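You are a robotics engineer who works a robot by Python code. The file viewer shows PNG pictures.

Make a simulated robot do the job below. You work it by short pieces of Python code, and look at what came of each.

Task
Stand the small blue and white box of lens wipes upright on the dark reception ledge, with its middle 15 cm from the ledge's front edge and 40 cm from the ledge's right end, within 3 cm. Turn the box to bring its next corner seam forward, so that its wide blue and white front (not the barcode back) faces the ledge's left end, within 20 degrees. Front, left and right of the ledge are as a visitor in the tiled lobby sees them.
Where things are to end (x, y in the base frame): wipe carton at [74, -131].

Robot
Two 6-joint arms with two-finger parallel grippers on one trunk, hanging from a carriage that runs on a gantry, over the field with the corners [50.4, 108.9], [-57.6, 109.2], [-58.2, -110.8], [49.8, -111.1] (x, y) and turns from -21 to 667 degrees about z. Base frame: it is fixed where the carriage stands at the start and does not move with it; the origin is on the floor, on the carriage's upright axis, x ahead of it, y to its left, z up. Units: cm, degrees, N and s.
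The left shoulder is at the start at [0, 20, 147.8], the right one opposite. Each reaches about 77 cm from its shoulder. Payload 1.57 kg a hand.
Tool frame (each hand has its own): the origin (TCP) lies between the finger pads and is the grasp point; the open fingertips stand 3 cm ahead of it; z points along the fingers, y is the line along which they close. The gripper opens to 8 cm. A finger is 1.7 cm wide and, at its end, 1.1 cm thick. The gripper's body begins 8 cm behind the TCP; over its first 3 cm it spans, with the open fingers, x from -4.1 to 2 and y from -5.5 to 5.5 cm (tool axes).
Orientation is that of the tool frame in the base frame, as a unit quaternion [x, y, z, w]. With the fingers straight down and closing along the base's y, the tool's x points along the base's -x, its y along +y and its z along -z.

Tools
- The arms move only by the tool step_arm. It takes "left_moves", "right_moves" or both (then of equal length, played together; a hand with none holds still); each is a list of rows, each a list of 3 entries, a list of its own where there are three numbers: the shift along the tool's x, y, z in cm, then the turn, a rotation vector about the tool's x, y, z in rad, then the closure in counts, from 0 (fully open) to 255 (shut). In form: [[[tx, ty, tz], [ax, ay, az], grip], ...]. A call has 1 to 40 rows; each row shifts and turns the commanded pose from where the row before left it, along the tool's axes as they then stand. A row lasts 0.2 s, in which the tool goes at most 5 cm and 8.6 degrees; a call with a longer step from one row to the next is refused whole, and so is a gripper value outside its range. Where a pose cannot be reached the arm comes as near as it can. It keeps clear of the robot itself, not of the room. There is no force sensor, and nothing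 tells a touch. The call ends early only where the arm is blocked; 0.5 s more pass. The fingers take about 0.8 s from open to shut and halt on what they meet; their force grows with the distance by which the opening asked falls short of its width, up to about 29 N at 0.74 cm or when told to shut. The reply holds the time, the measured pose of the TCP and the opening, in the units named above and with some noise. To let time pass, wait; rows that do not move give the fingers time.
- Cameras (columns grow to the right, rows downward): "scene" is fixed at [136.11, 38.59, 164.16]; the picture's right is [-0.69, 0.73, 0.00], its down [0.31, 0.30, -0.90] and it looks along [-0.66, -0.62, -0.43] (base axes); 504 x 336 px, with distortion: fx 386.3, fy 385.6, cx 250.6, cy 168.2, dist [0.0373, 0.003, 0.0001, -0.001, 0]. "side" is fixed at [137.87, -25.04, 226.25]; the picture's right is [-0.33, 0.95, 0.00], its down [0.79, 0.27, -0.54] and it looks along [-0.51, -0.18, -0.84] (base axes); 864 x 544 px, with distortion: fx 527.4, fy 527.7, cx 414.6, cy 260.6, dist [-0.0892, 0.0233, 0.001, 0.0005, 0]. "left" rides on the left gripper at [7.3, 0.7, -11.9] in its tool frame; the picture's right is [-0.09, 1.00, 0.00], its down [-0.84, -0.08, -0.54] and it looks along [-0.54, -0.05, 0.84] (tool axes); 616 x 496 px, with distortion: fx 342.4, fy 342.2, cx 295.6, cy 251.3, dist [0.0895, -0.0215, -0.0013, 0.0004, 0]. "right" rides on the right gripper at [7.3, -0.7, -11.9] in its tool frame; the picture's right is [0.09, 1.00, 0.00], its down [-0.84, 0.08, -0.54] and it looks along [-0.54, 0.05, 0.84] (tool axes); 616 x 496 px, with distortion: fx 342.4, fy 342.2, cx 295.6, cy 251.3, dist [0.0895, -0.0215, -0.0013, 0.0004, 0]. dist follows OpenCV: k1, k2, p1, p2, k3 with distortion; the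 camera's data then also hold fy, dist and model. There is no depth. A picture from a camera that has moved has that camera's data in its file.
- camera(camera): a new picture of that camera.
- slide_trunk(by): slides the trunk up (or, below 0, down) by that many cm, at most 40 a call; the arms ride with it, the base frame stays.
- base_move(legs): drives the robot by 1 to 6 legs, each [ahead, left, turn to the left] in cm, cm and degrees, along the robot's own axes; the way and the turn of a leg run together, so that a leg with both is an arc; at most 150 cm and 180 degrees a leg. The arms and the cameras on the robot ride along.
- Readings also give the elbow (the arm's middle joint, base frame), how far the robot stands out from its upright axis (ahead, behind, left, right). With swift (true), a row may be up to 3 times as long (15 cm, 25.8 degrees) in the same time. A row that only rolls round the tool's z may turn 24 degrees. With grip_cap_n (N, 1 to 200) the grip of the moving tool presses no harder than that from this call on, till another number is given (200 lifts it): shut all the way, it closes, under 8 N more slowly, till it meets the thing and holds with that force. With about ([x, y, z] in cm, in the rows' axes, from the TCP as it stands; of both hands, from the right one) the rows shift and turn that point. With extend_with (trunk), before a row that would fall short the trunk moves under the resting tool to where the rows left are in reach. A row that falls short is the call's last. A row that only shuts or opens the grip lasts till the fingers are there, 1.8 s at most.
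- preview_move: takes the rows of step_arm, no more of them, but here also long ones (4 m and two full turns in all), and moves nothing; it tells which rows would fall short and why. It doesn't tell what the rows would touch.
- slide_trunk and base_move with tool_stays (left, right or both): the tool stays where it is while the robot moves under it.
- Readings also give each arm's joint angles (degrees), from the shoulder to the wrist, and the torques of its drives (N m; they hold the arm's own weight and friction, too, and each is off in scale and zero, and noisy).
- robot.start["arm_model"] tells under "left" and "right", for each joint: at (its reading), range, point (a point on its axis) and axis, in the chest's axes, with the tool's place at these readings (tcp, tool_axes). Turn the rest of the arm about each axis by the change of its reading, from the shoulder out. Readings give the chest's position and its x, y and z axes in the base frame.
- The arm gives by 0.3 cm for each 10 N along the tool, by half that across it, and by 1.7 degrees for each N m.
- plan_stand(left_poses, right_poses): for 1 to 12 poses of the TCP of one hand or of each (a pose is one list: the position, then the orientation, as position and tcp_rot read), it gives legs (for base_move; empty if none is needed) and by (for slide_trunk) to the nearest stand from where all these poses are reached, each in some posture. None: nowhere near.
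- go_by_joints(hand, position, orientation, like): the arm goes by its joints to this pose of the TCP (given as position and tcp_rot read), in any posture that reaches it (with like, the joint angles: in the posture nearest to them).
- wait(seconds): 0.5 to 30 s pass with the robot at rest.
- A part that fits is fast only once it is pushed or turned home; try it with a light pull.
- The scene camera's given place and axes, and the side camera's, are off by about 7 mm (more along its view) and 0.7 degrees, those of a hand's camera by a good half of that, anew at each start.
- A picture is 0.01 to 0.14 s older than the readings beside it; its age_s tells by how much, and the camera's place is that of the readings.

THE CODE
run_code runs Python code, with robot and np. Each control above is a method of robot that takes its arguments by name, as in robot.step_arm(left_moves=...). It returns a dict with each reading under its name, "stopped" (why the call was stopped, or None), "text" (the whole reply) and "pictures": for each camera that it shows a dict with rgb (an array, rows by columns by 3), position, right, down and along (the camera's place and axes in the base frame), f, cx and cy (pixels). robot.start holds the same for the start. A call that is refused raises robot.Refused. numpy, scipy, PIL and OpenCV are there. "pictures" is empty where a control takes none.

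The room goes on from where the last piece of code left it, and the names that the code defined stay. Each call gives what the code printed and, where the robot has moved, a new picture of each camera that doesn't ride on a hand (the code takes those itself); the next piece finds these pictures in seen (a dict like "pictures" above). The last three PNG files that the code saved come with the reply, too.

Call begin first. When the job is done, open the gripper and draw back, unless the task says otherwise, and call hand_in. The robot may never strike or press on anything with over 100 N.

Request:
begin()

```text
The code runs in /workdir/runs/start0.
time_s: 0.0
left_position: [51.94, 19.84, 112.04]
left_tcp_rot: [0.0, 0.877, 0.0, 0.48]
left_finger_gap: 8.0
left_joint angles: [0.0, 12.6, 0.0, 98.2, 0.0, -53.5, 0.0]
left_joint torques: [0.35, 8.01, 0.18, 5.92, -0.05, 0.91, 0.11]
left_elbow: [9.88, 19.91, 119.08]
right_position: [51.96, -19.98, 112.32]
right_tcp_rot: [0.0, 0.877, 0.0, 0.48]
right_finger_gap: 8.01
right_joint angles: [0.0, 12.6, 0.0, 98.4, 0.0, -53.7, 0.0]
right_joint torques: [0.2, 6.34, 0.02, 5.99, 0.01, 0.77, 0.03]
right_elbow: [10.0, -19.97, 119.03]
trunk travel left (down, up): [-55.8, 7.8]
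robot x, y, heading: [-0.47, -0.11, -0.1]
stands out: [54.9, 9.4, 26.3, 26.3]
chest position: [0.09, 0.05, 147.77]
chest axes: [[1.0, 0.0, 0.0], [0.0, 1.0, 0.0], [0.0, 0.0, 1.0]]
at 0 s; pictures: scene, side
```

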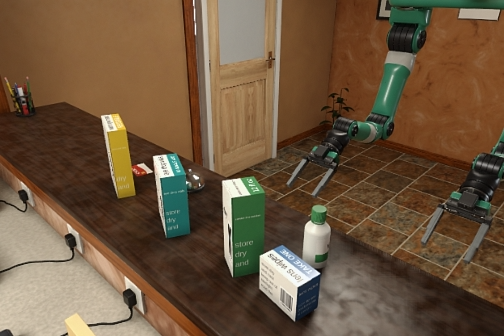

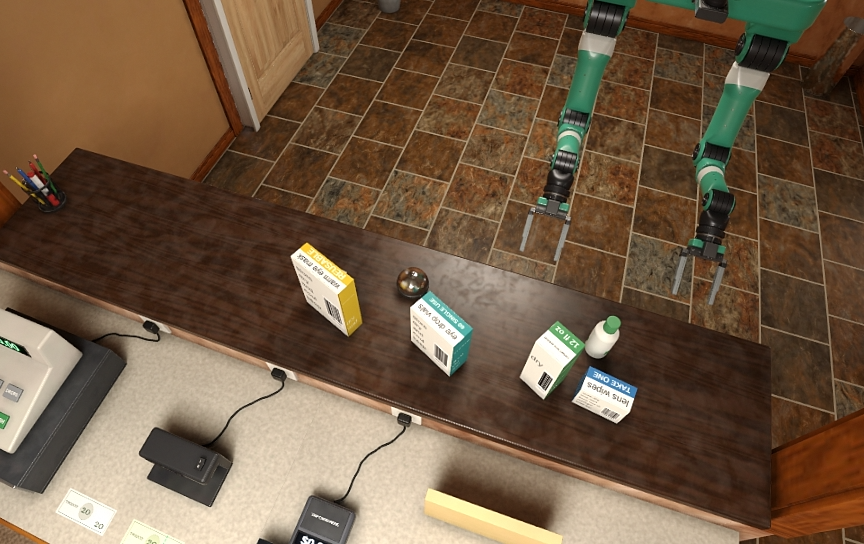

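```python
from PIL import Image
import cv2, json
print(robot.start.keys())
print(robot.start['arm_model'])
P=robot.start['pictures']
for k,v in P.items():
    print(k,{a:(b if a!='rgb' else b.shape) for a,b in v.items()})
def save(name,rgb,box=None,s=1):
    im=Image.fromarray(rgb)
    if box: im=im.crop(box)
    if s!=1: im=im.resize((int(im.width*s),int(im.height*s)),Image.LANCZOS)
    im.save(name)
save('a.png',P['side']['rgb'],(490,290,690,450),5)
save('b.png',P['scene']['rgb'],(200,160,360,336),5)
r=robot.camera(camera='left')
print(r['text'])
save('c.png',r['pictures']['left']['rgb'],s=1.5)
```

```text
dict_keys(['stopped', 'text', 'time_s', 'left_position', 'left_tcp_rot', 'left_finger_gap', 'left_joint angles', 'left_joint torques', 'left_elbow', 'right_position', 'right_tcp_rot', 'right_finger_gap', 'right_joint angles', 'right_joint torques', 'right_elbow', 'trunk travel left (down, up)', 'robot x, y, heading', 'stands out', 'chest position', 'chest axes', 'pictures', 'arm_model'])
{'left': {'at': [0.0, 12.57, 0.0, 98.21, 0.0, -53.48, -0.01], 'range': [[-107.0, 107.0], [-66.0, 124.0], [0.0, 0.0], [2.0, 147.0], [-164.0, 164.0], [-55.0, 115.0], [-172.0, 172.0]], 'point': [[0.0, 19.96, 9.52], [0.0, 19.96, 0.0], [1.98, 19.96, -8.87], [9.85, 19.96, -28.84], [18.07, 19.96, -29.29], [33.02, 19.96, -23.62], [38.91, 19.96, -27.4]], 'axis': [[0.0, 0.0, 1.0], [0.0, -1.0, 0.0], [0.0, 0.0, 0.0], [0.0, -1.0, 0.0], [-0.935, 0.0, -0.3548], [0.0, -1.0, 0.0], [-0.8415, 0.0, 0.5403]], 'slides': [False, False, False, False, False, False, False], 'tcp': [51.95, 19.96, -35.77], 'tool_axes': [[-0.5403, 0.0001, -0.8415], [0.0, 1.0, 0.0], [0.8415, 0.0, -0.5403]]}, 'right': {'at': [0.0, 12.59, 0.0, 98.42, 0.0, -53.7, -0.01], 'range': [[-107.0, 107.0], [-66.0, 124.0], [0.0, 0.0], [2.0,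 147.0], [-164.0, 164.0], [-55.0, 115.0], [-172.0, 172.0]], 'point': [[0.0, -19.96, 9.52], [0.0, -19.96, 0.0], [1.98, -19.96, -8.87], [9.86, -19.96, -28.83], [18.08, -19.96, -29.26], [33.01, -19.96, -23.53], [38.9, -19.96, -27.31]], 'axis': [[0.0, 0.0, -1.0], [-0.0001, -1.0, 0.0], [0.0, 0.0, 0.0], [-0.0001, -1.0, 0.0], [0.9336, -0.0001, 0.3584], [-0.0001, -1.0, 0.0], [0.8415, 0.0, -0.5402]], 'slides': [False, False, False, False, False, False, False], 'tcp': [51.94, -19.96, -35.68], 'tool_axes': [[-0.5402, -0.0001, -0.8415], [0.0, 1.0, -0.0001], [0.8415, 0.0, -0.5402]]}}
scene {'position': array([136.11,  38.59, 164.16]), 'right': array([-0.6877,  0.726 ,  0.    ]), 'down': array([ 0.3119,  0.2954, -0.903 ]), 'along': array([-0.6556, -0.621 , -0.4296]), 'f': 386.3, 'cx': 250.6, 'cy': 168.2, 'fy': 385.6, 'dist': array([ 0.0373,  0.003 ,  0.0001, -0.001 ,  0.    ]), 'model': 'radial', 'age_s': 0.121, 'rgb': (336, 504, 3)}
right {'position': array([ 38.01, -20.67, 112.44]), 'right': array([-0.0513,  0.9956, -0.0775]), 'down': array([-0.0044,  0.0774,  0.997 ]), 'along': array([9.987e-01, 5.150e-02, 5.000e-04]), 'f': 342.4, 'cx': 295.6, 'cy': 251.3, 'fy': 342.2, 'dist': array([ 0.0895, -0.0215, -0.0013,  0.0004,  0.    ]), 'model': 'radial', 'age_s': 0.02, 'rgb': (496, 616, 3)}
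left {'position': array([ 37.99,  20.58, 112.29]), 'right': array([0.0502, 0.9957, 0.077 ]), 'down': array([-0.0027, -0.0769,  0.997 ]), 'along': array([ 0.9988, -0.0502, -0.0012]), 'f': 342.4, 'cx': 295.6, 'cy': 251.3, 'fy': 342.2, 'dist': array([ 0.0895, -0.0215, -0.0013,  0.0004,  0.    ]), 'model': 'radial', 'age_s': 0.038, 'rgb': (496, 616, 3)}
side {'position': array([137.87, -25.04, 226.25]), 'right': array([-0.3264,  0.9452,  0.    ]), 'down': array([ 0.7935,  0.274 , -0.5434]), 'along': array([-0.5137, -0.1774, -0.8394]), 'f': 527.4, 'cx': 414.6, 'cy': 260.6, 'fy': 527.7, 'dist': array([-0.0892,  0.0233,  0.001 ,  0.0005,  0.    ]), 'model': 'radial', 'age_s': 0.129, 'rgb': (544, 864, 3)}
taken
at 0 s; pictures: a.png, b.png, c.png
```

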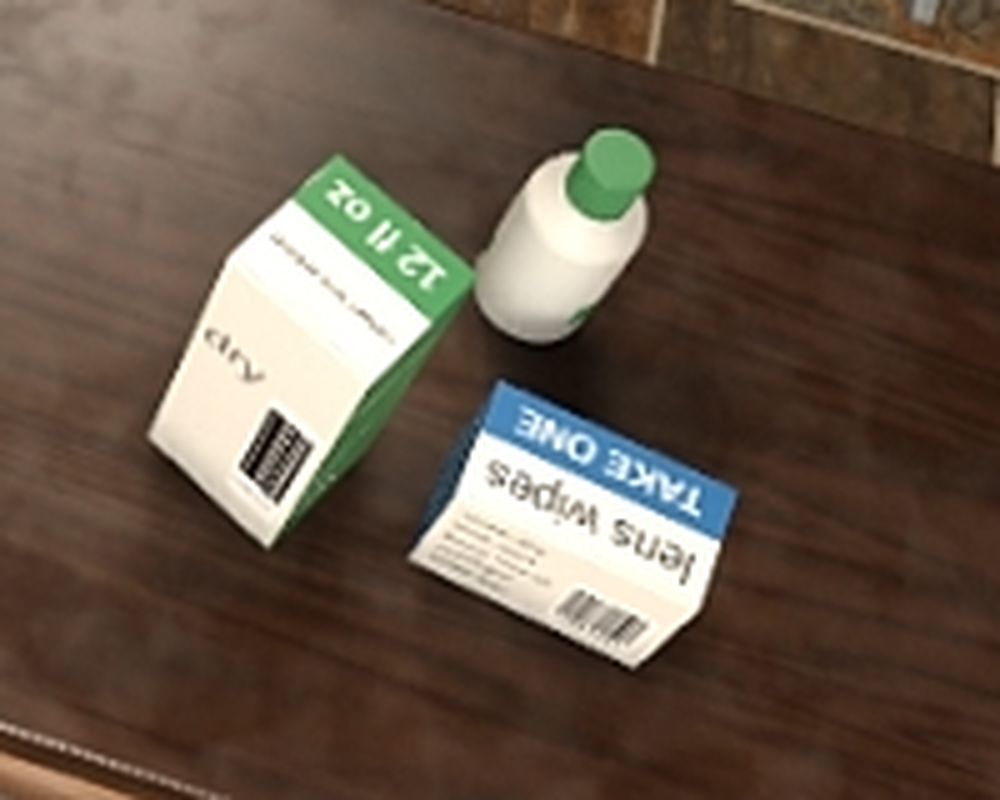

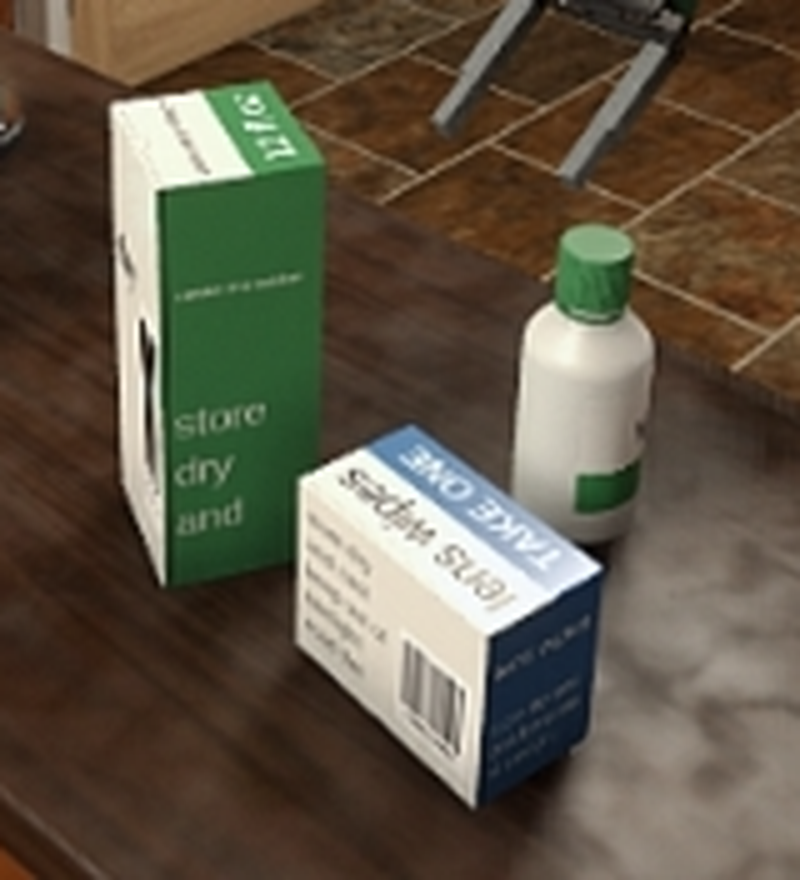

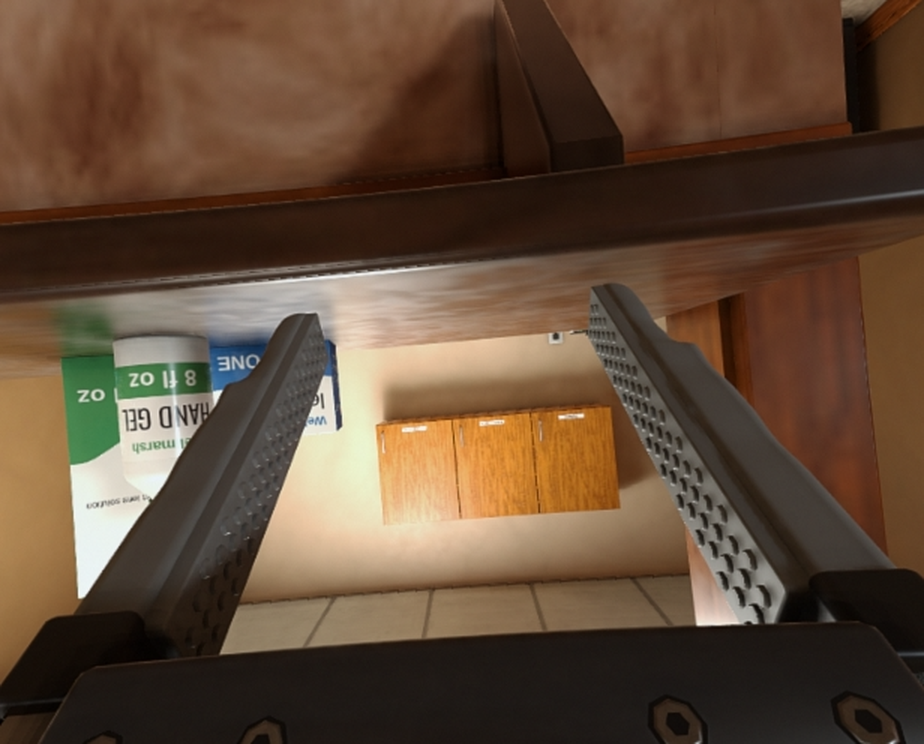

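```python
from scipy.spatial.transform import Rotation as Rot
from scipy.optimize import least_squares
np.set_printoptions(precision=2,suppress=True)
def KD(c): return np.array([[c['f'],0,c['cx']],[0,c['fy'],c['cy']],[0,0,1.]]),np.array(c['dist'],float)
def RC(c):
    M=np.array([c['right'],c['down'],c['along']],float)
    u,s,vt=np.linalg.svd(M); return u@vt
def ray(c,uv):
    K,D=KD(c); n=cv2.undistortPoints(np.array([[uv]],float),K,D)[0,0]
    d=RC(c).T@np.array([n[0],n[1],1]); return np.array(c['position'],float),d/np.linalg.norm(d)
def proj(c,p):
    K,D=KD(c); q=(np.atleast_2d(p)-c['position'])@RC(c).T
    return cv2.projectPoints(q.astype(float),np.zeros(3),np.zeros(3),K,D)[0][:,0]
def onz(c,uv,z):
    o,d=ray(c,uv); return o+d*(z-o[2])/d[2]
def tri(obs):
    A=np.zeros((3,3));b=np.zeros(3);rs=[ray(c,uv) for c,uv in obs]
    for o,d in rs:
        M=np.eye(3)-np.outer(d,d);A+=M;b+=M@o
    p=np.linalg.solve(A,b)
    return p,np.array([np.linalg.norm(np.cross(p-o,d)) for o,d in rs])
sa=lambda x,y:(490+(x+.5)/5-.5,290+(y+.5)/5-.5)
sb=lambda x,y:(200+(x+.5)/5-.5,160+(y+.5)/5-.5)
S=P['side'];C=P['scene']
pts={'top front right(-y)':((500,380),(412,425)),'top front left':((740,492),(603,567)),'top back left':((702,607),(490,636)),'top back right':((465,490),(298,479)),
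'bot back left':((637,668),(476,808)),'bot back right':((408,556),(297,648)),'cap':((618,160),(597,243)),
'g top fr':((338,153),(268,81)),'g top fl':((477,268),(327,165)),'g top bl':((367,385),(160,191)),'g top br':((228,260),(110,102)),'g bot bl':((268,549),(166,587))}
for k,(a,b) in pts.items(): print(k,*tri([(S,sa(*a)),(C,sb(*b))]))
save('a.png',S['rgb'],s=2)
save('b.png',C['rgb'],s=3)
save('c.png',P['right']['rgb'][::-1,::-1].copy(),s=1.5)
```

```text
top front right(-y) [ 83.52  -2.15 114.96] [0.02 0.02]
top front left [ 85.61   8.83 115.28] [0.1 0.1]
top back left [ 91.3    7.9  115.14] [0.12 0.12]
top back right [ 89.49  -2.94 115.27] [0.22 0.22]
bot back left [ 91.57   7.87 106.93] [0.03 0.03]
bot back right [ 89.46  -3.09 106.3 ] [0.07 0.07]
cap [ 74.08   0.13 120.61] [0.01 0.01]
g top fr [ 81.15 -12.73 126.53] [0.03 0.03]
g top fl [ 84.48  -6.22 126.25] [0.08 0.08]
g top bl [ 90.85  -9.54 126.27] [0.11 0.11]
g top br [ 87.45 -16.1  126.62] [0.11 0.11]
g bot bl [ 91.19  -9.41 106.73] [0.12 0.12]
at 0 s; pictures: a.png, b.png, c.png
```

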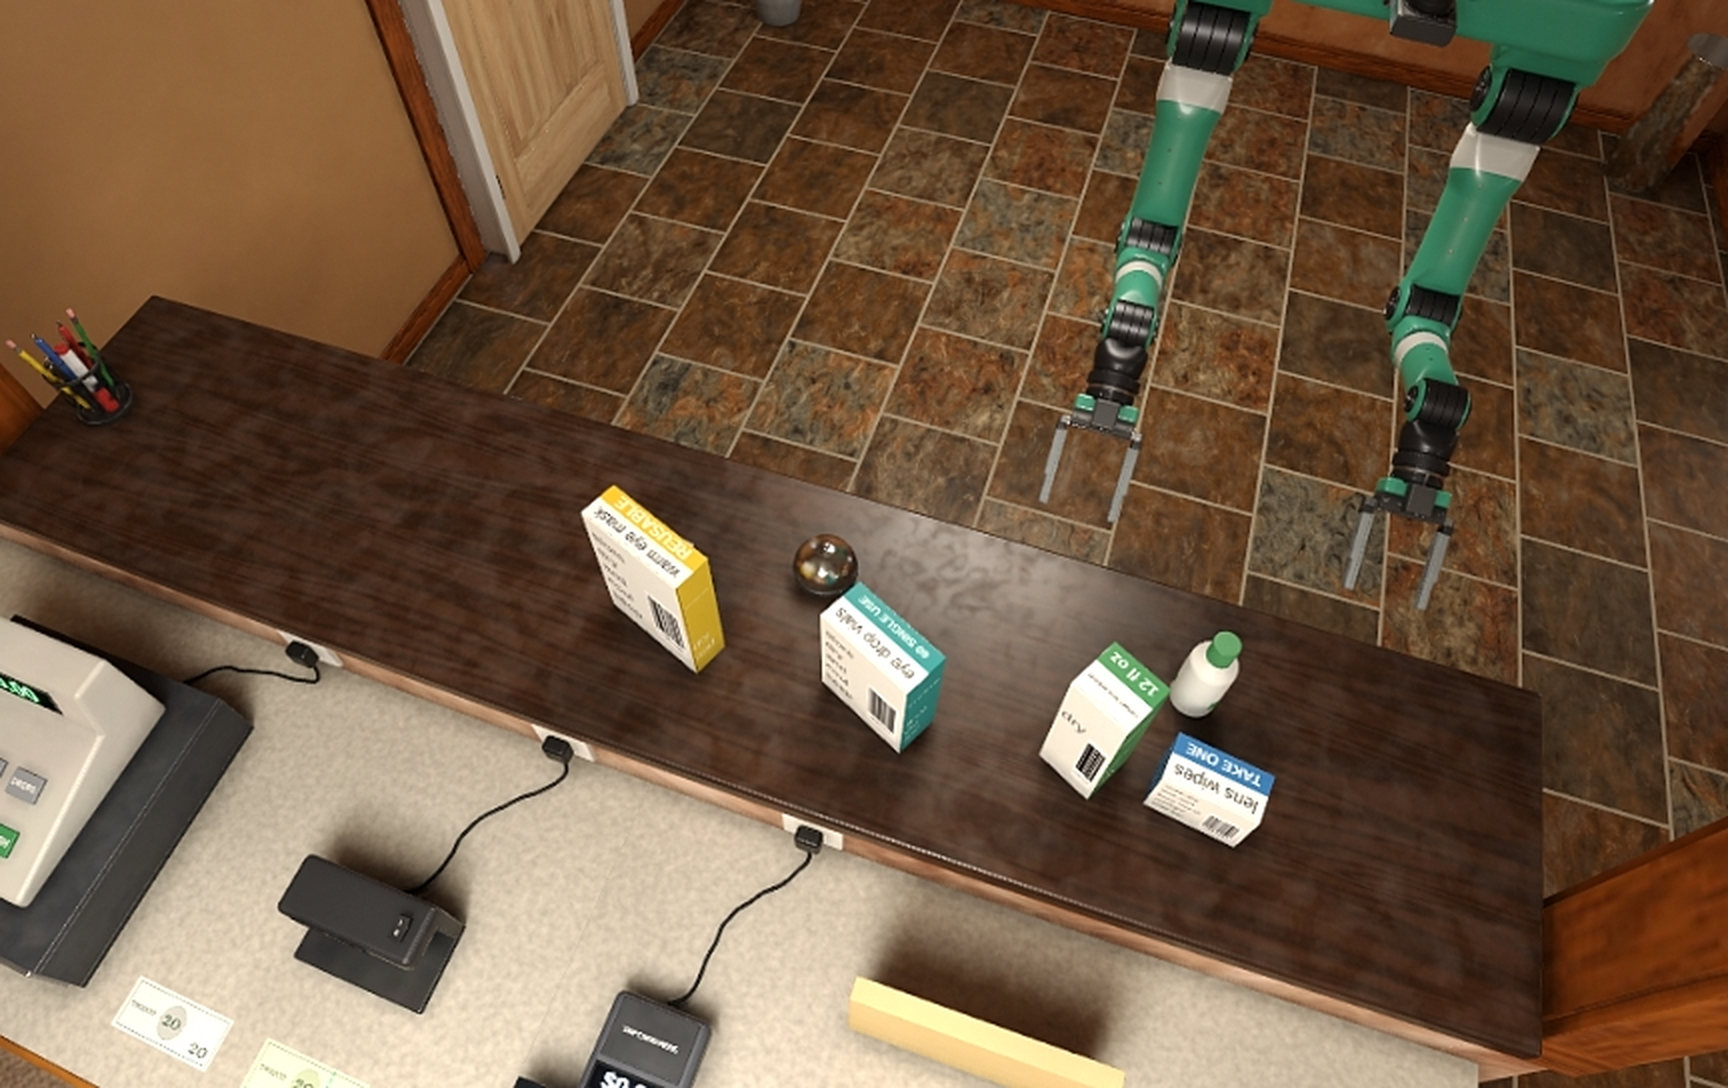

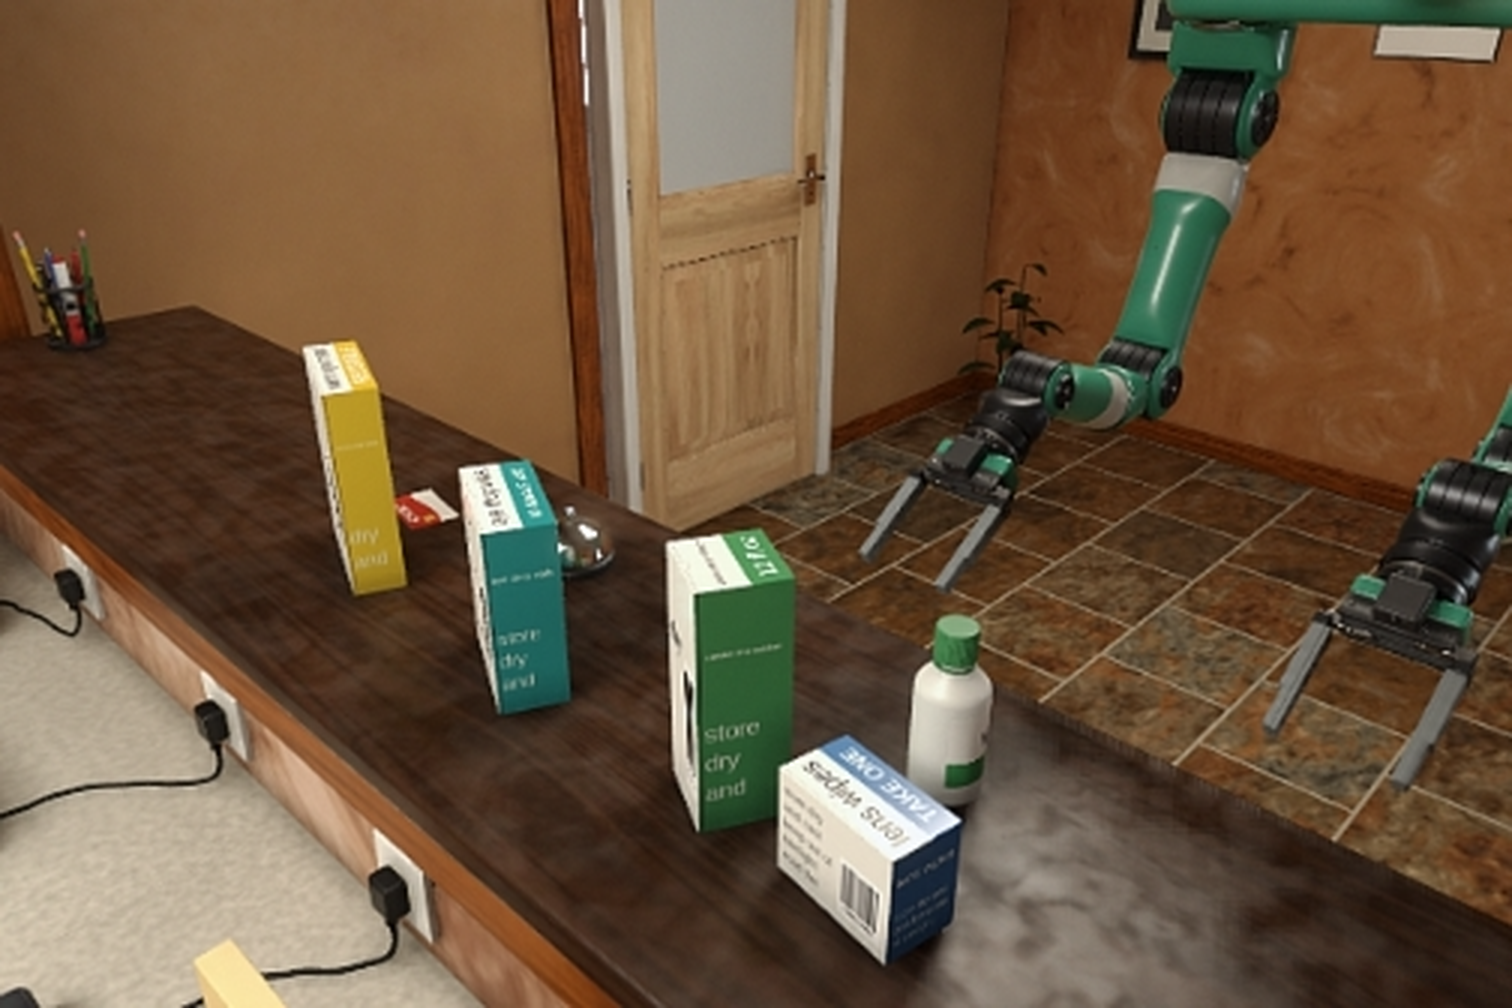

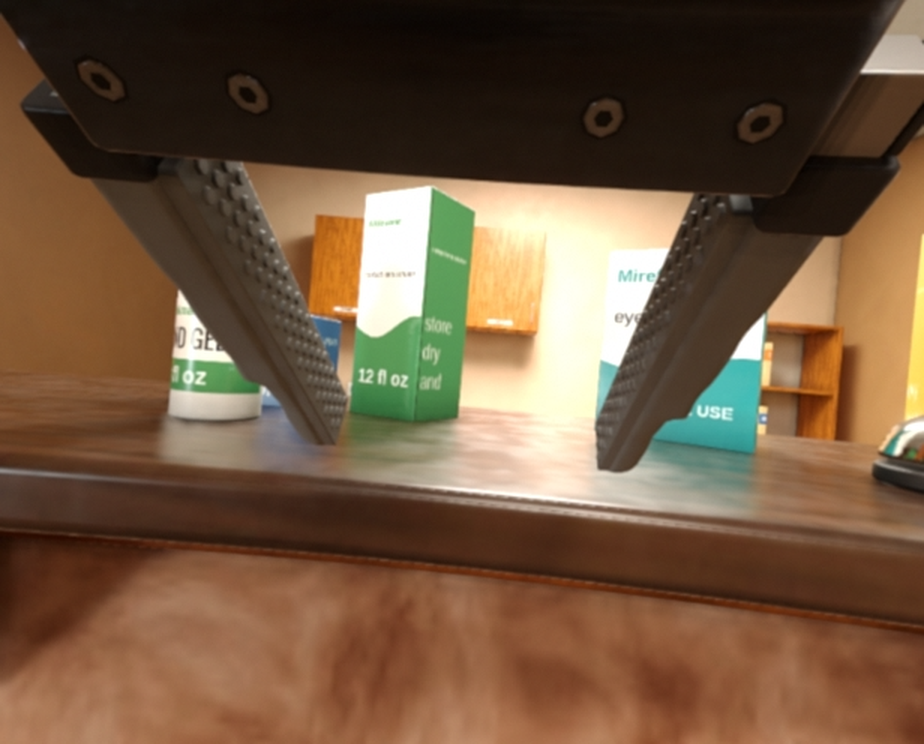

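```python
s2=lambda x,y:((x+.5)/2-.5,(y+.5)/2-.5)
s3=lambda x,y:((x+.5)/3-.5,(y+.5)/3-.5)
print('corner FR',tri([(S,s2(153,295)),(C,s3(193,306))]))
for k,uv in {'FR':(153,295),'FL':(1541,693),'BL':(1541,1056),'right end':(45,405),'front mid':(850,492),'back mid':(700,785),'back r':(0,522),'pen':(105,405),'bell':(826,567),'post':(1545,905)}.items(): print(k,onz(S,s2(*uv),106.7))
print('yellow top',tri([(S,s2(708,558)),(C,s3(377,388))]),tri([(S,s2(613,485)),(C,s3(355,341))]))
print('teal top',tri([(S,s2(945,657)),(C,s3(556,523))]))
print('target px',proj(S,[74,-131,106.7])*2,proj(C,[74,-131,106.7])*3)
for h,uv1,uv2 in [('R1',(1045,500),(864,558)),('R2',(1112,520),(944,590)),('L1',(1350,587),(1271,730)),('L2',(1422,607),(1402,785))]:
    print(h,tri([(S,s2(*uv1)),(C,s3(*uv2))]))
for h in ['left','right']:
    p=np.array(robot.start[h+'_position']);R=Rot.from_quat(robot.start[h+'_tcp_rot'])
    print(p+R.apply([0,-4.5,3]),p+R.apply([0,4.5,3]))
```

```text
corner FR (array([  59.3 , -168.48,  108.04]), array([0.53, 0.53]))
FR [  59.   -170.07  106.7 ]
FL [ 59.66  43.25 106.7 ]
BL [103.78  42.96 106.7 ]
right end [  83.76 -171.1   106.7 ]
front mid [ 59.21 -49.25 106.7 ]
back mid [104.29 -52.68 106.7 ]
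back r [ 103.21 -162.    106.7 ]
pen [  80.66 -161.61  106.7 ]
bell [ 71.57 -48.45 106.7 ]
post [ 87.13  43.4  106.7 ]
yellow top (array([ 86.13, -56.85, 127.65]), array([0.18, 0.18])) (array([ 80.6 , -70.81, 127.8 ]), array([0.36, 0.36]))
teal top (array([ 87.14, -29.37, 123.42]), array([0.11, 0.11]))
target px [[292.06 421.56]] [[200.35 384.31]]
R1 (array([ 54.08, -23.63, 109.76]), array([0.16, 0.16]))
R2 (array([ 53.87, -14.34, 109.5 ]), array([0.06, 0.06]))
L1 (array([ 54.39,  16.86, 109.72]), array([0.3, 0.3]))
L2 (array([ 54.29,  26.16, 109.63]), array([0.34, 0.34]))
[ 54.47  15.34 110.42] [ 54.47  24.34 110.42]
[ 54.49 -24.48 110.7 ] [ 54.49 -15.48 110.7 ]
at 0 s; pictures: none, as the robot has not moved
```

```python
AM=robot.start['arm_model']
def fk(h,q,allp=False):
    m=AM[h];R=np.eye(3);t=np.zeros(3);pts=[]
    for i in range(7):
        a=np.array(m['axis'][i],float);p=np.array(m['point'][i],float)
        pts.append(R@p+t)
        if np.linalg.norm(a)<.5: continue
        Ri=Rot.from_rotvec(a/np.linalg.norm(a)*np.radians(q[i]-m['at'][i])).as_matrix()
        t=R@(p-Ri@p)+t;R=R@Ri
    T=np.array(m['tool_axes']).T
    u,s,vt=np.linalg.svd(T);T=u@vt
    if allp: return R@np.array(m['tcp'])+t,R@T,np.array(pts)
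    return R@np.array(m['tcp'])+t,R@T
print(fk('left',AM['left']['at'])[1],Rot.from_quat(robot.start['left_tcp_rot']).as_matrix())
IDX=[0,1,3,4,5,6]
def ik(h,p,R,q0):
    def f(x):
        q=np.zeros(7);q[IDX]=x;pp,RR=fk(h,q)
        return np.r_[pp-p,20*Rot.from_matrix(RR@R.T).as_rotvec()]
    s=least_squares(f,np.array(q0,float)[IDX],method='lm');q=np.zeros(7);q[IDX]=s.x
    rg=np.array(AM[h]['range'])[IDX]
    return q,np.linalg.norm(s.fun),np.min(np.minimum(s.x-rg[:,0],rg[:,1]-s.x))
def Rz(a): return Rot.from_euler('z',a,degrees=True).as_matrix()
def grasp_R(ang,tilt,camlow=True):
    # hand leans toward horizontal direction ang
    u=np.array([np.cos(np.radians(ang)),np.sin(np.radians(ang)),0]);t=np.radians(tilt)
    z=-u*np.sin(t)-np.array([0,0,1])*np.cos(t)
    x=u*np.cos(t)-np.array([0,0,1])*np.sin(t)
    if not camlow: x=-x
    return np.c_[x,np.cross(z,x),z]
def tochest(base,p,R,cz=155.5):
    B=Rz(base[2]); return B.T@(np.array(p,float)-[base[0],base[1],cz]),B.T@R
def ikall(h,p,R):
    out=[]
    yaw=np.degrees(np.arctan2(p[1]-AM[h]['point'][0][1],p[0]))*(1 if h=='left' else -1)
    for r in (-140,140,0):
        for w in (-90,90):
            q,e,m=ik(h,p,R,[yaw,40,0,50,r,80 if r else -40,w])
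            q=(q+180)%360-180
            rg=np.array(AM[h]['range'])[IDX];m=np.min(np.minimum(q[IDX]-rg[:,0],rg[:,1]-q[IDX]))
            if e<.01 and m>-10 and not any(np.abs(q-o[0]).max()<1 for o in out): out.append((q,round(m,1)))
    return out
for tilt in (20,25,30):
  for h,bp,bq in [('left',(45,-5,0),(49,-110,-19)),('right',(47,35,0),(49,-80,0)),('right',(47,25,0),(49,-84,25))]:
    for cl in (True,):
        print(tilt,h,bp,'pick',ikall(h,*tochest(bp,[87.5,2,113],grasp_R(79,tilt,cl))))
        print('      ',bq,'place',ikall(h,*tochest(bq,[74,-131,113],grasp_R(0,tilt,cl))))
```

```text
[[-0.54  0.    0.84]
 [ 0.    1.    0.  ]
 [-0.84  0.   -0.54]] [[-0.54  0.    0.84]
 [ 0.    1.    0.  ]
 [-0.84  0.   -0.54]]
20 left (45, -5, 0) pick [(array([  -7.01,   36.18,    0.  ,   64.58, -159.63,  101.48,   89.97]), np.float64(4.4))]
       (49, -110, -19) place [(array([ -37.7 ,   46.03,    0.  ,   45.43, -162.99,  102.23,   58.74]), np.float64(1.0))]
20 right (47, 35, 0) pick [(array([  7.44,  31.64,   0.  ,  72.93, 159.32, 104.87, -91.76]), np.float64(4.7))]
       (49, -80, 0) place [(array([ 43.51,  38.16,   0.  ,  60.88, 165.17, 113.11, -47.67]), np.float64(-1.2))]
20 right (47, 25, 0) pick [(array([ -6.14,  31.38,   0.  ,  73.38, 159.69, 109.68, -78.94]), np.float64(4.3))]
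       (49, -84, 25) place [(array([ 74.99,  22.36,   0.  ,  88.83, 161.8 , 122.99, -58.39]), np.float64(-8.0))]
25 left (45, -5, 0) pick [(array([  -4.68,   36.54,    0.  ,   62.11, -154.71,  100.5 ,   87.95]), np.float64(9.3))]
       (49, -110, -19) place [(array([ -35.91,   51.1 ,    0.  ,   33.11, -159.53,   98.64,   55.43]), np.float64(4.5)), (array([ -35.91,   67.5 ,    0.  ,   -4.39, -159.36,   78.86,   48.05]), np.float64(-6.4))]
25 right (47, 35, 0) pick [(array([  5.  ,  31.81,   0.  ,  70.8 , 154.34, 103.93, -89.99]), np.float64(9.7))]
       (49, -80, 0) place [(array([ 41.97,  41.97,   0.  ,  51.72, 162.28, 111.82, -45.97]), np.float64(1.7))]
25 right (47, 25, 0) pick [(array([ -8.46,  32.5 ,   0.  ,  69.56, 155.07, 109.08, -77.35]), np.float64(5.9))]
       (49, -84, 25) place [(array([ 72.95,  24.37,   0.  ,  83.67, 157.94, 123.34, -57.7 ]), np.float64(-8.3))]
30 left (45, -5, 0) pick [(array([  -2.46,   37.16,    0.  ,   58.76, -149.92,   99.39,   85.55]), np.float64(14.1))]
       (49, -110, -19) place []
30 right (47, 35, 0) pick [(array([  2.68,  32.19,   0.  ,  67.93, 149.5 , 102.89, -87.91]), np.float64(12.1))]
       (49, -80, 0) place [(array([ 40.57,  47.17,   0.  ,  39.08, 159.91, 108.79, -43.28]), np.float64(4.1))]
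30 right (47, 25, 0) pick [(array([-10.63,  33.85,   0.  ,  64.91, 150.69, 108.29, -75.4 ]), np.float64(6.7))]
       (49, -84, 25) place [(array([ 71.1 ,  26.52,   0.  ,  77.85, 154.43, 123.4 , -56.75]), np.float64(-8.4))]
at 0 s; pictures: none, as the robot has not moved
```

```python
for tilt in (25,27,29):
    for bq in [(49.5,-110.5,-20.5),(49.5,-108,-20.5)]:
        for z in (113,118,125):
            print(tilt,bq,z,ikall('left',*tochest(bq,[74,-131,z],grasp_R(0,tilt)))[:1])
qt=[0,-45,0,60,0,-20,0]
print(fk('right',qt,True))
r=robot.base_move(legs=[[-25,0,0]]);print(r['text'])
r=robot.slide_trunk(by=7.7);print(r['text'])
```

```text
25 (49.5, -110.5, -20.5) 113 [(array([ -34.92,   46.01,    0.  ,   43.64, -159.03,  103.55,   57.87]), np.float64(5.0))]
25 (49.5, -110.5, -20.5) 118 [(array([ -34.92,   45.43,    0.  ,   56.9 , -157.36,  115.34,   62.86]), np.float64(-0.3))]
25 (49.5, -110.5, -20.5) 125 []
25 (49.5, -108, -20.5) 113 []
25 (49.5, -108, -20.5) 118 [(array([ -36.56,   52.14,    0.  ,   43.14, -158.08,  108.19,   61.59]), np.float64(5.9))]
25 (49.5, -108, -20.5) 125 [(array([ -36.56,   53.99,    0.  ,   56.22, -155.3 ,  121.92,   68.1 ]), np.float64(-6.9))]
27 (49.5, -110.5, -20.5) 113 [(array([ -34.23,   47.91,    0.  ,   38.91, -157.71,  102.27,   56.53]), np.float64(6.3))]
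27 (49.5, -110.5, -20.5) 118 [(array([ -34.23,   46.53,    0.  ,   53.85, -155.91,  114.74,   62.15]), np.float64(0.3))]
27 (49.5, -110.5, -20.5) 125 []
27 (49.5, -108, -20.5) 113 []
27 (49.5, -108, -20.5) 118 [(array([ -35.88,   53.87,    0.  ,   38.66, -156.73,  106.89,   60.38]), np.float64(7.3))]
27 (49.5, -108, -20.5) 125 [(array([ -35.88,   54.9 ,    0.  ,   53.43, -153.75,  121.25,   67.61]), np.float64(-6.3))]
29 (49.5, -110.5, -20.5) 113 [(array([ -33.56,   50.35,    0.  ,   32.92, -156.48,  100.38,   54.82]), np.float64(7.5))]
29 (49.5, -110.5, -20.5) 118 [(array([ -33.56,   47.74,    0.  ,   50.5 , -154.55,  114.02,   61.3 ]), np.float64(1.0))]
29 (49.5, -110.5, -20.5) 125 []
29 (49.5, -108, -20.5) 113 []
29 (49.5, -108, -20.5) 118 [(array([ -35.23,   56.08,    0.  ,   33.05, -155.49,  105.05,   58.82]), np.float64(8.5))]
29 (49.5, -108, -20.5) 125 [(array([ -35.23,   55.9 ,    0.  ,   50.39, -152.3 ,  120.49,   66.99]), np.float64(-5.5))]
(array([-18.17, -19.95, -69.76]), array([[-1.  ,  0.  , -0.09],
       [ 0.  ,  1.  ,  0.  ],
       [ 0.09,  0.  , -1.  ]]), array([[  0.  , -19.96,   9.52],
       [  0.  , -19.96,   0.  ],
       [ -6.43, -19.96,  -6.43],
       [-19.05, -19.96, -23.78],
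       [-20.34, -19.96, -31.91],
       [-16.21, -19.96, -47.35],
       [-16.82, -19.95, -54.33]]))
time_s: 2.0
left_position: [27.2, 19.85, 112.05]
left_tcp_rot: [0.001, 0.878, 0.0, 0.479]
left_finger_gap: 8.0
left_joint angles: [0.0, 12.6, 0.0, 98.2, 0.0, -53.5, 0.0]
left_joint torques: [0.35, 8.16, 0.22, 5.87, -0.08, 0.85, 0.12]
left_elbow: [-15.15, 19.95, 119.1]
right_position: [27.05, -20.09, 112.17]
right_tcp_rot: [0.002, 0.877, -0.001, 0.48]
right_finger_gap: 8.01
right_joint angles: [0.0, 12.6, 0.0, 98.4, 0.0, -53.7, 0.0]
right_joint torques: [0.34, 6.16, 0.21, 6.04, 0.02, 0.77, 0.02]
right_elbow: [-15.27, -19.88, 118.88]
trunk travel left (down, up): [-55.8, 7.8]
robot x, y, heading: [-24.99, 0.05, 0.0]
stands out: [54.9, 9.4, 26.3, 26.3]
chest position: [-24.86, 0.02, 147.84]
chest axes: [[1.0, -0.003, 0.0], [0.003, 1.0, 0.0], [0.0, 0.0, 1.0]]
time_s: 3.4
left_position: [27.08, 19.88, 119.68]
left_tcp_rot: [0.001, 0.878, 0.0, 0.479]
left_finger_gap: 8.0
left_joint angles: [0.0, 12.6, 0.0, 98.2, 0.0, -53.6, 0.0]
left_joint torques: [0.36, 8.38, 0.26, 5.97, -0.06, 0.84, 0.12]
left_elbow: [-15.3, 19.89, 126.91]
right_position: [26.99, -20.07, 119.72]
right_tcp_rot: [0.002, 0.877, -0.001, 0.48]
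right_finger_gap: 8.01
right_joint angles: [0.0, 12.6, 0.0, 98.4, 0.0, -53.8, 0.0]
right_joint torques: [0.12, 6.61, 0.13, 6.12, -0.03, 0.75, 0.03]
right_elbow: [-15.0, -20.23, 126.56]
trunk travel left (down, up): [-63.5, 0.1]
robot x, y, heading: [-24.97, 0.04, -0.3]
stands out: [54.9, 9.4, 26.3, 26.3]
chest position: [-24.91, -0.05, 155.37]
chest axes: [[1.0, -0.003, 0.0], [0.003, 1.0, 0.0], [0.0, 0.0, 1.0]]
at 3 s; pictures: scene, side
```

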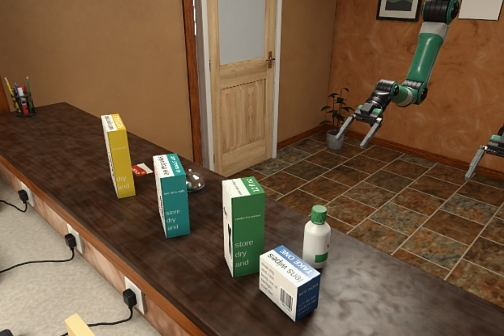

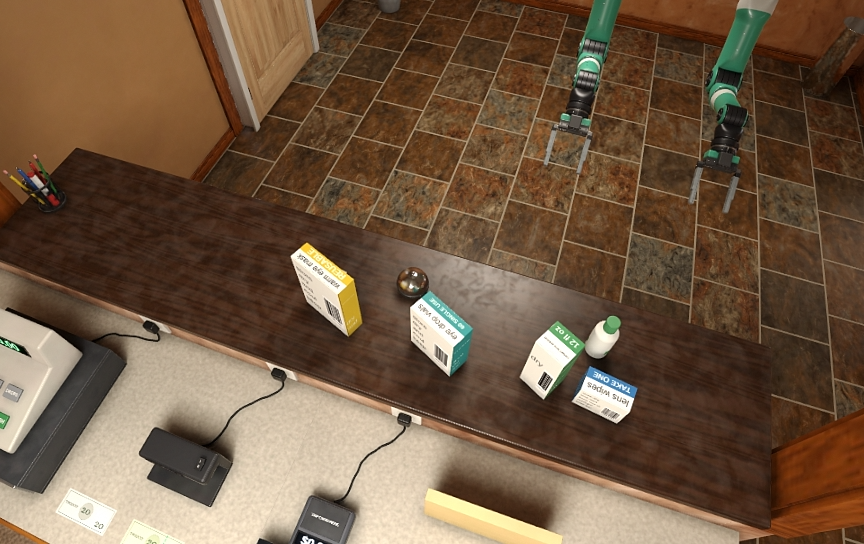

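```python
last=r
def chest(r): return np.array(r['chest position'],float),Rz(r['robot x, y, heading'][2])
def pose(r,h='left'): return np.array(r[h+'_position'],float),Rot.from_quat(r[h+'_tcp_rot']).as_matrix()
def brief(r):
    for k in ['stopped','time_s','left_position','left_tcp_rot','left_finger_gap','left_joint angles','left_joint torques','left_elbow','robot x, y, heading','chest position','stands out']: print(' ',k,r[k])
def goq(h,q):
    global last
    c,B=chest(last);p,R=fk(h,q)
    last=robot.go_by_joints(hand=h,position=(c+B@p).tolist(),orientation=Rot.from_matrix(B@R).as_quat().tolist(),like=list(map(float,q)))
    return last
print('thing at back left',onz(S,(815,90),0),onz(S,(855,25),70),'wall',onz(S,(237,133),0),onz(S,(200,180),0),onz(S,(700,50),0))
for hd,y in [(-60,-96),(-70,-92),(-80,-88),(-70,-94)]:
    for z in (113,119,125):
        print(hd,y,z,ikall('left',*tochest((49,y,hd),[74,-131,z],grasp_R(0,26)))[:1])
try:
    print(goq('right',[0,-38,0,58,0,-25,0])['text'])
except robot.Refused as e: print(e)
```

```text
thing at back left [-224.92  143.68    0.  ] [-182.44  119.9    70.  ] wall [ -53.52 -207.21    0.  ] [ -12.58 -208.32    0.  ] [-240.76   63.6     0.  ]
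-60 -96 113 [(array([  -8.66,   49.04,    0.  ,   37.  , -155.78,   95.58,   69.  ]), np.float64(8.2))]
-60 -96 119 [(array([  -8.66,   47.55,    0.  ,   54.62, -154.21,  110.21,   75.97]), np.float64(4.8))]
-60 -96 125 [(array([  -8.66,   50.33,    0.  ,   63.59, -151.66,  120.68,   81.89]), np.float64(-5.7))]
-70 -92 113 [(array([  -0.64,   50.48,    0.  ,   34.  , -155.53,   93.34,   70.15]), np.float64(8.5))]
-70 -92 119 [(array([  -0.64,   48.39,    0.  ,   52.92, -154.13,  108.59,   77.42]), np.float64(6.4))]
-70 -92 125 [(array([  -0.64,   51.01,    0.  ,   62.15, -151.73,  119.15,   83.31]), np.float64(-4.2))]
-80 -88 113 [(array([   8.12,   52.38,    0.  ,   29.97, -155.37,   90.89,   70.39]), np.float64(8.6))]
-80 -88 119 [(array([   8.12,   49.36,    0.  ,   50.92, -154.15,  107.13,   78.11]), np.float64(7.9))]
-80 -88 125 [(array([   8.12,   51.8 ,    0.  ,   60.48, -151.89,  117.83,   83.99]), np.float64(-2.8))]
-70 -94 113 [(array([   0.18,   42.89,    0.  ,   49.48, -155.23,  100.85,   72.72]), np.float64(8.8))]
-70 -94 119 [(array([   0.18,   43.29,    0.  ,   63.2 , -153.32,  113.59,   79.12]), np.float64(1.4))]
-70 -94 125 [(array([   0.18,   46.74,    0.  ,   71.13, -150.38,  123.63,   85.23]), np.float64(-8.6))]
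time_s: 6.4
left_position: [27.18, 19.77, 119.59]
left_tcp_rot: [0.001, 0.878, 0.0, 0.479]
left_finger_gap: 8.0
left_joint angles: [0.0, 12.6, 0.0, 98.4, 0.0, -53.7, 0.0]
left_joint torques: [0.32, 8.11, 0.22, 5.95, -0.06, 0.9, 0.12]
left_elbow: [-15.3, 19.89, 126.91]
right_position: [-38.03, -20.0, 83.8]
right_tcp_rot: [0.001, 0.999, -0.002, -0.043]
right_finger_gap: 8.01
right_joint angles: [0.0, -38.0, 0.0, 58.1, -0.4, -25.0, 0.5]
right_joint torques: [0.06, -3.93, -0.04, 1.17, 0.02, -0.1, 0.03]
right_elbow: [-40.96, -19.98, 129.52]
trunk travel left (down, up): [-63.5, 0.1]
robot x, y, heading: [-24.97, 0.04, -0.3]
stands out: [55.0, 21.7, 26.3, 26.3]
chest position: [-24.9, -0.05, 155.36]
chest axes: [[1.0, -0.003, 0.0], [0.003, 1.0, 0.0], [0.0, 0.0, 1.0]]
at 6 s; pictures: scene, side
```

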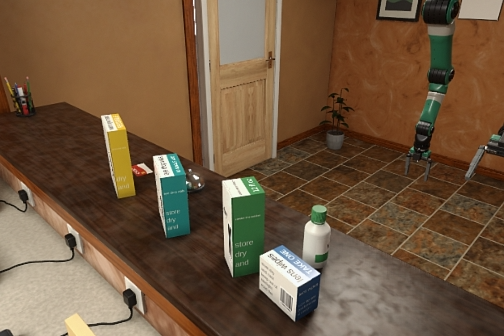

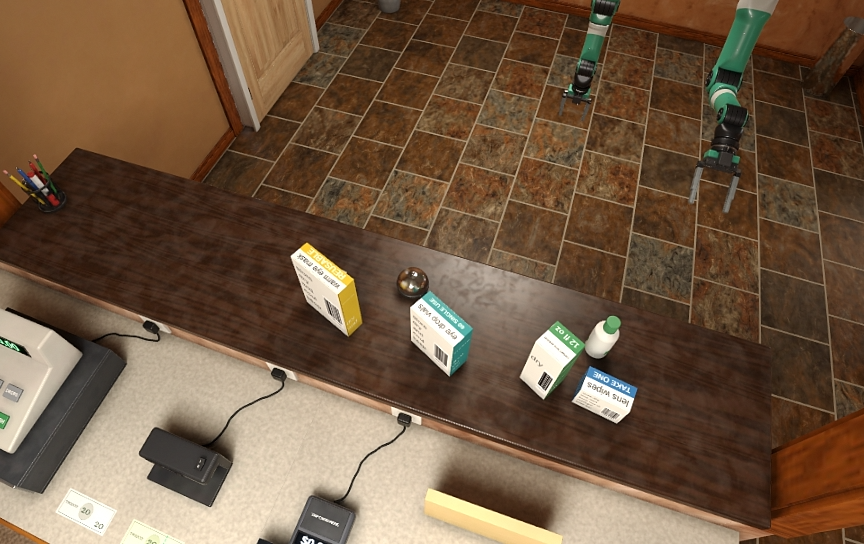

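```python
last=robot.base_move(legs=[[0,0,180],[0,0,180]]);print(last['text'])
for bx in (36,38,40,42):
  for z in (113,119,123,126):
    print(bx,z,ikall('left',*tochest((bx,-7,0),[87.5,2,z],grasp_R(79,26)))[:1])
```

```text
time_s: 21.2
left_position: [22.16, -29.68, 119.7]
left_tcp_rot: [0.394, 0.784, -0.216, 0.428]
left_finger_gap: 8.0
left_joint angles: [0.0, 12.7, 0.0, 98.4, 0.0, -53.7, 0.0]
left_joint torques: [0.41, 7.99, 0.17, 5.93, -0.04, 0.9, 0.12]
left_elbow: [-3.05, 3.95, 126.62]
right_position: [-48.73, -1.57, 83.88]
right_tcp_rot: [0.449, 0.893, 0.018, -0.039]
right_finger_gap: 8.01
right_joint angles: [0.0, -38.0, 0.0, 58.1, -0.4, -25.0, 0.5]
right_joint torques: [0.21, -4.11, 0.14, 0.75, 0.02, -0.05, 0.0]
right_elbow: [-50.32, 0.66, 129.46]
trunk travel left (down, up): [-63.3, 0.3]
robot x, y, heading: [-25.13, 0.13, -53.0]
stands out: [55.0, 21.7, 26.3, 26.3]
chest position: [-24.86, -0.06, 155.36]
chest axes: [[0.5983, -0.8013, 0.0], [0.8013, 0.5983, 0.0], [0.0, 0.0, 1.0]]
cut short: leg 2
36 113 []
36 119 []
36 123 []
36 126 [(array([  -1.37,   72.28,    0.  ,   17.93, -154.31,   94.4 ,   81.42]), np.float64(9.7))]
38 113 []
38 119 [(array([  -1.43,   71.53,    0.  ,    2.03, -153.91,   79.38,   74.2 ]), np.float64(0.0))]
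38 123 [(array([  -1.43,   58.87,    0.  ,   40.46, -153.71,  102.57,   85.5 ]), np.float64(10.3))]
38 126 [(array([  -1.43,   59.76,    0.  ,   45.79, -152.95,  108.13,   88.39]), np.float64(6.9))]
40 113 [(array([  -1.48,   61.18,    0.  ,   10.37, -153.72,   77.55,   73.35]), np.float64(8.4))]
40 119 [(array([  -1.48,   51.03,    0.  ,   47.46, -153.79,  101.79,   85.17]), np.float64(10.2))]
40 123 [(array([  -1.49,   52.06,    0.  ,   55.  , -152.71,  109.45,   89.18]), np.float64(5.5))]
40 126 [(array([  -1.49,   53.75,    0.  ,   58.79, -151.68,  114.3 ,   91.93]), np.float64(0.7))]
42 113 [(array([  -1.55,   45.33,    0.  ,   44.6 , -154.31,   94.07,   81.45]), np.float64(9.7))]
42 119 [(array([  -1.55,   45.09,    0.  ,   59.61, -153.07,  107.32,   88.1 ]), np.float64(7.7))]
42 123 [(array([  -1.55,   46.94,    0.  ,   65.67, -151.67,  114.33,   92.02]), np.float64(0.7))]
42 126 [(array([  -1.55,   49.03,    0.  ,   68.88, -150.38,  118.97,   94.89]), np.float64(-4.0))]
at 21 s; pictures: scene, side
```

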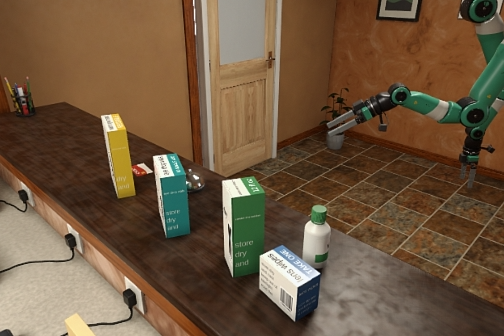

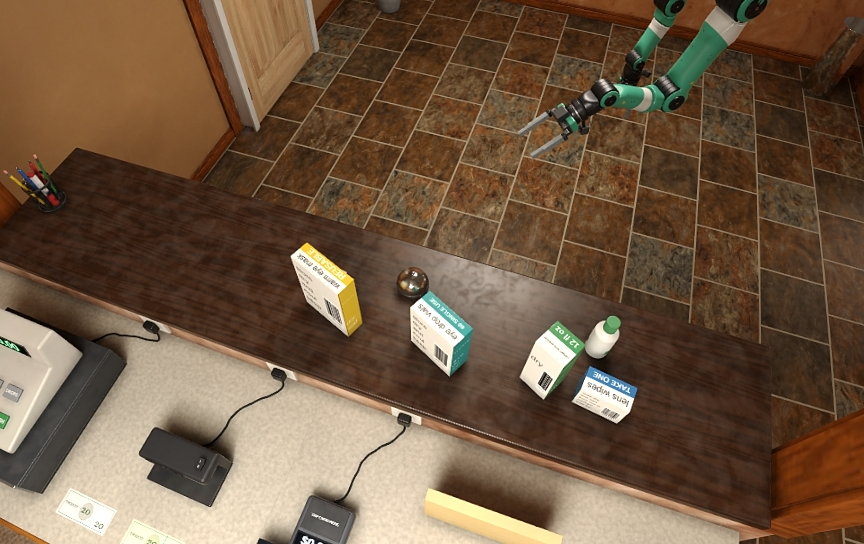

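```python
last=robot.base_move(legs=[[0,0,-154],[0,0,-153]]);brief(last);print(last['text'].splitlines()[-1])
qh=ikall('left',*tochest((40,-7,0),[87.5,2,123],grasp_R(79,26)))[0][0]
print(qh)
try:
    goq('left',qh);brief(last)
except robot.Refused as e: print(e)
```

```text
stopped None
  time_s 34.0
  left_position [26.64, 21.27, 119.72]
  left_tcp_rot [-0.011, 0.878, 0.006, 0.479]
  left_finger_gap 8.0
  left_joint angles [0.0, 12.7, 0.0, 98.4, -0.1, -53.7, 0.1]
  left_joint torques [0.47, 7.98, 0.19, 5.95, 0.03, 0.93, 0.07]
  left_elbow [-15.74, 20.42, 126.51]
  robot x, y, heading [-25.21, 0.18, 1.4]
  chest position [-24.86, -0.06, 155.36]
  stands out [55.0, 21.8, 26.3, 26.3]
chest axes: [[0.9997, 0.0239, 0.0], [-0.0239, 0.9997, 0.0], [0.0, 0.0, 1.0]]
[  -1.49   52.06    0.     55.   -152.71  109.45   89.18]
  stopped None
  time_s 38.2
  left_position [22.31, 10.1, 122.81]
  left_tcp_rot [0.743, 0.631, -0.172, 0.145]
  left_finger_gap 8.0
  left_joint angles [-1.5, 52.0, 0.0, 54.9, -152.8, 109.3, 89.4]
  left_joint torques [0.23, 13.26, 0.22, 4.79, 0.3, 0.15, 0.12]
  left_elbow [0.68, 20.13, 139.27]
  robot x, y, heading [-25.21, 0.18, 1.4]
  chest position [-24.86, -0.06, 155.36]
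  stands out [53.8, 21.7, 26.4, 26.3]
at 38 s; pictures: scene, side
```

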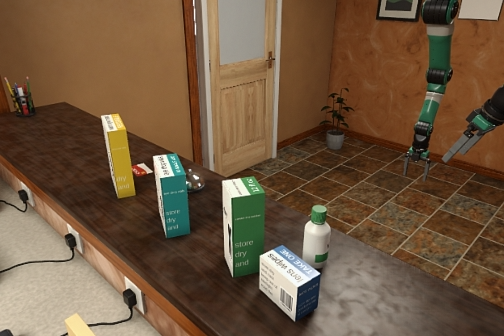

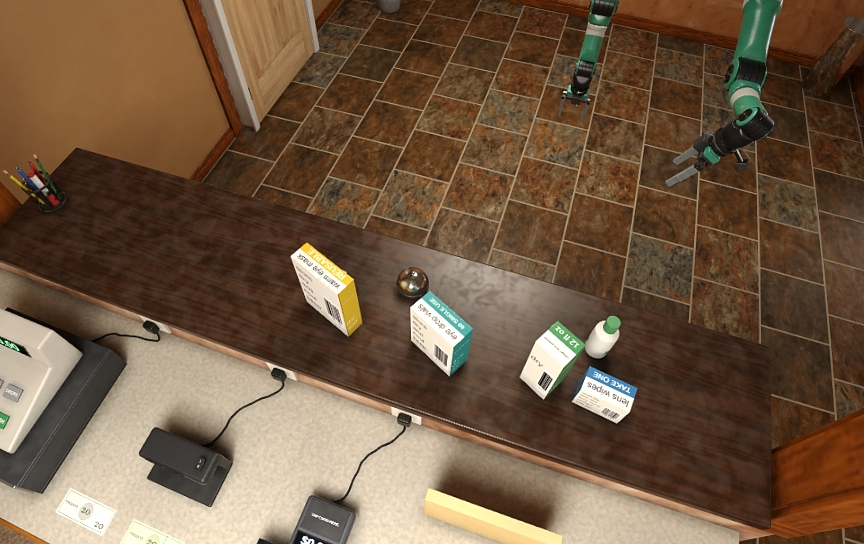

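```python
def heading(r):
    a=r['chest axes'][0]; return np.degrees(np.arctan2(a[1],a[0]))
def chest(r): return np.array(r['chest position'],float),Rz(heading(r))
def drive(x,y,h=None,**kw):
    global last
    c,B=chest(last);d=B.T@np.array([x-c[0],y-c[1],0])
    dh=0 if h is None else (h-heading(last)+180)%360-180
    last=robot.base_move(legs=[[float(d[0]),float(d[1]),float(dh)]],**kw)
    if last['stopped'] or 'cut' in last['text']: print('!!',last['text'])
    return last
def snap(cam,name=None,s=1.5):
    c=robot.camera(camera=cam)['pictures'][cam]
    if name: save(name,c['rgb'],s=s)
    return c
drive(-25,8,0);brief(last)
drive(38,8);brief(last)
L1=snap('left','a.png',2)
```

```text
stopped None
  time_s 39.5
  left_position [22.68, 16.83, 122.72]
  left_tcp_rot [0.751, 0.621, -0.174, 0.142]
  left_finger_gap 8.0
  left_joint angles [-1.6, 52.0, 0.0, 54.9, -152.8, 109.3, 89.4]
  left_joint torques [0.37, 12.75, 0.19, 5.1, 0.37, 0.08, 0.11]
  left_elbow [1.11, 27.35, 139.16]
  robot x, y, heading [-24.67, 8.23, -0.1]
  chest position [-24.89, 8.06, 155.41]
  stands out [53.8, 21.7, 26.4, 26.3]
  stopped None
  time_s 42.8
  left_position [85.07, 16.37, 122.76]
  left_tcp_rot [0.753, 0.618, -0.175, 0.142]
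  left_finger_gap 8.0
  left_joint angles [-1.6, 52.1, 0.0, 54.8, -152.8, 109.3, 89.4]
  left_joint torques [0.32, 12.59, 0.22, 4.93, 0.37, 0.12, 0.13]
  left_elbow [63.45, 26.44, 139.47]
  robot x, y, heading [37.68, 7.58, -0.3]
  chest position [37.58, 7.77, 155.33]
  stands out [53.9, 21.7, 26.4, 26.3]
at 43 s; pictures: scene, side, a.png
```

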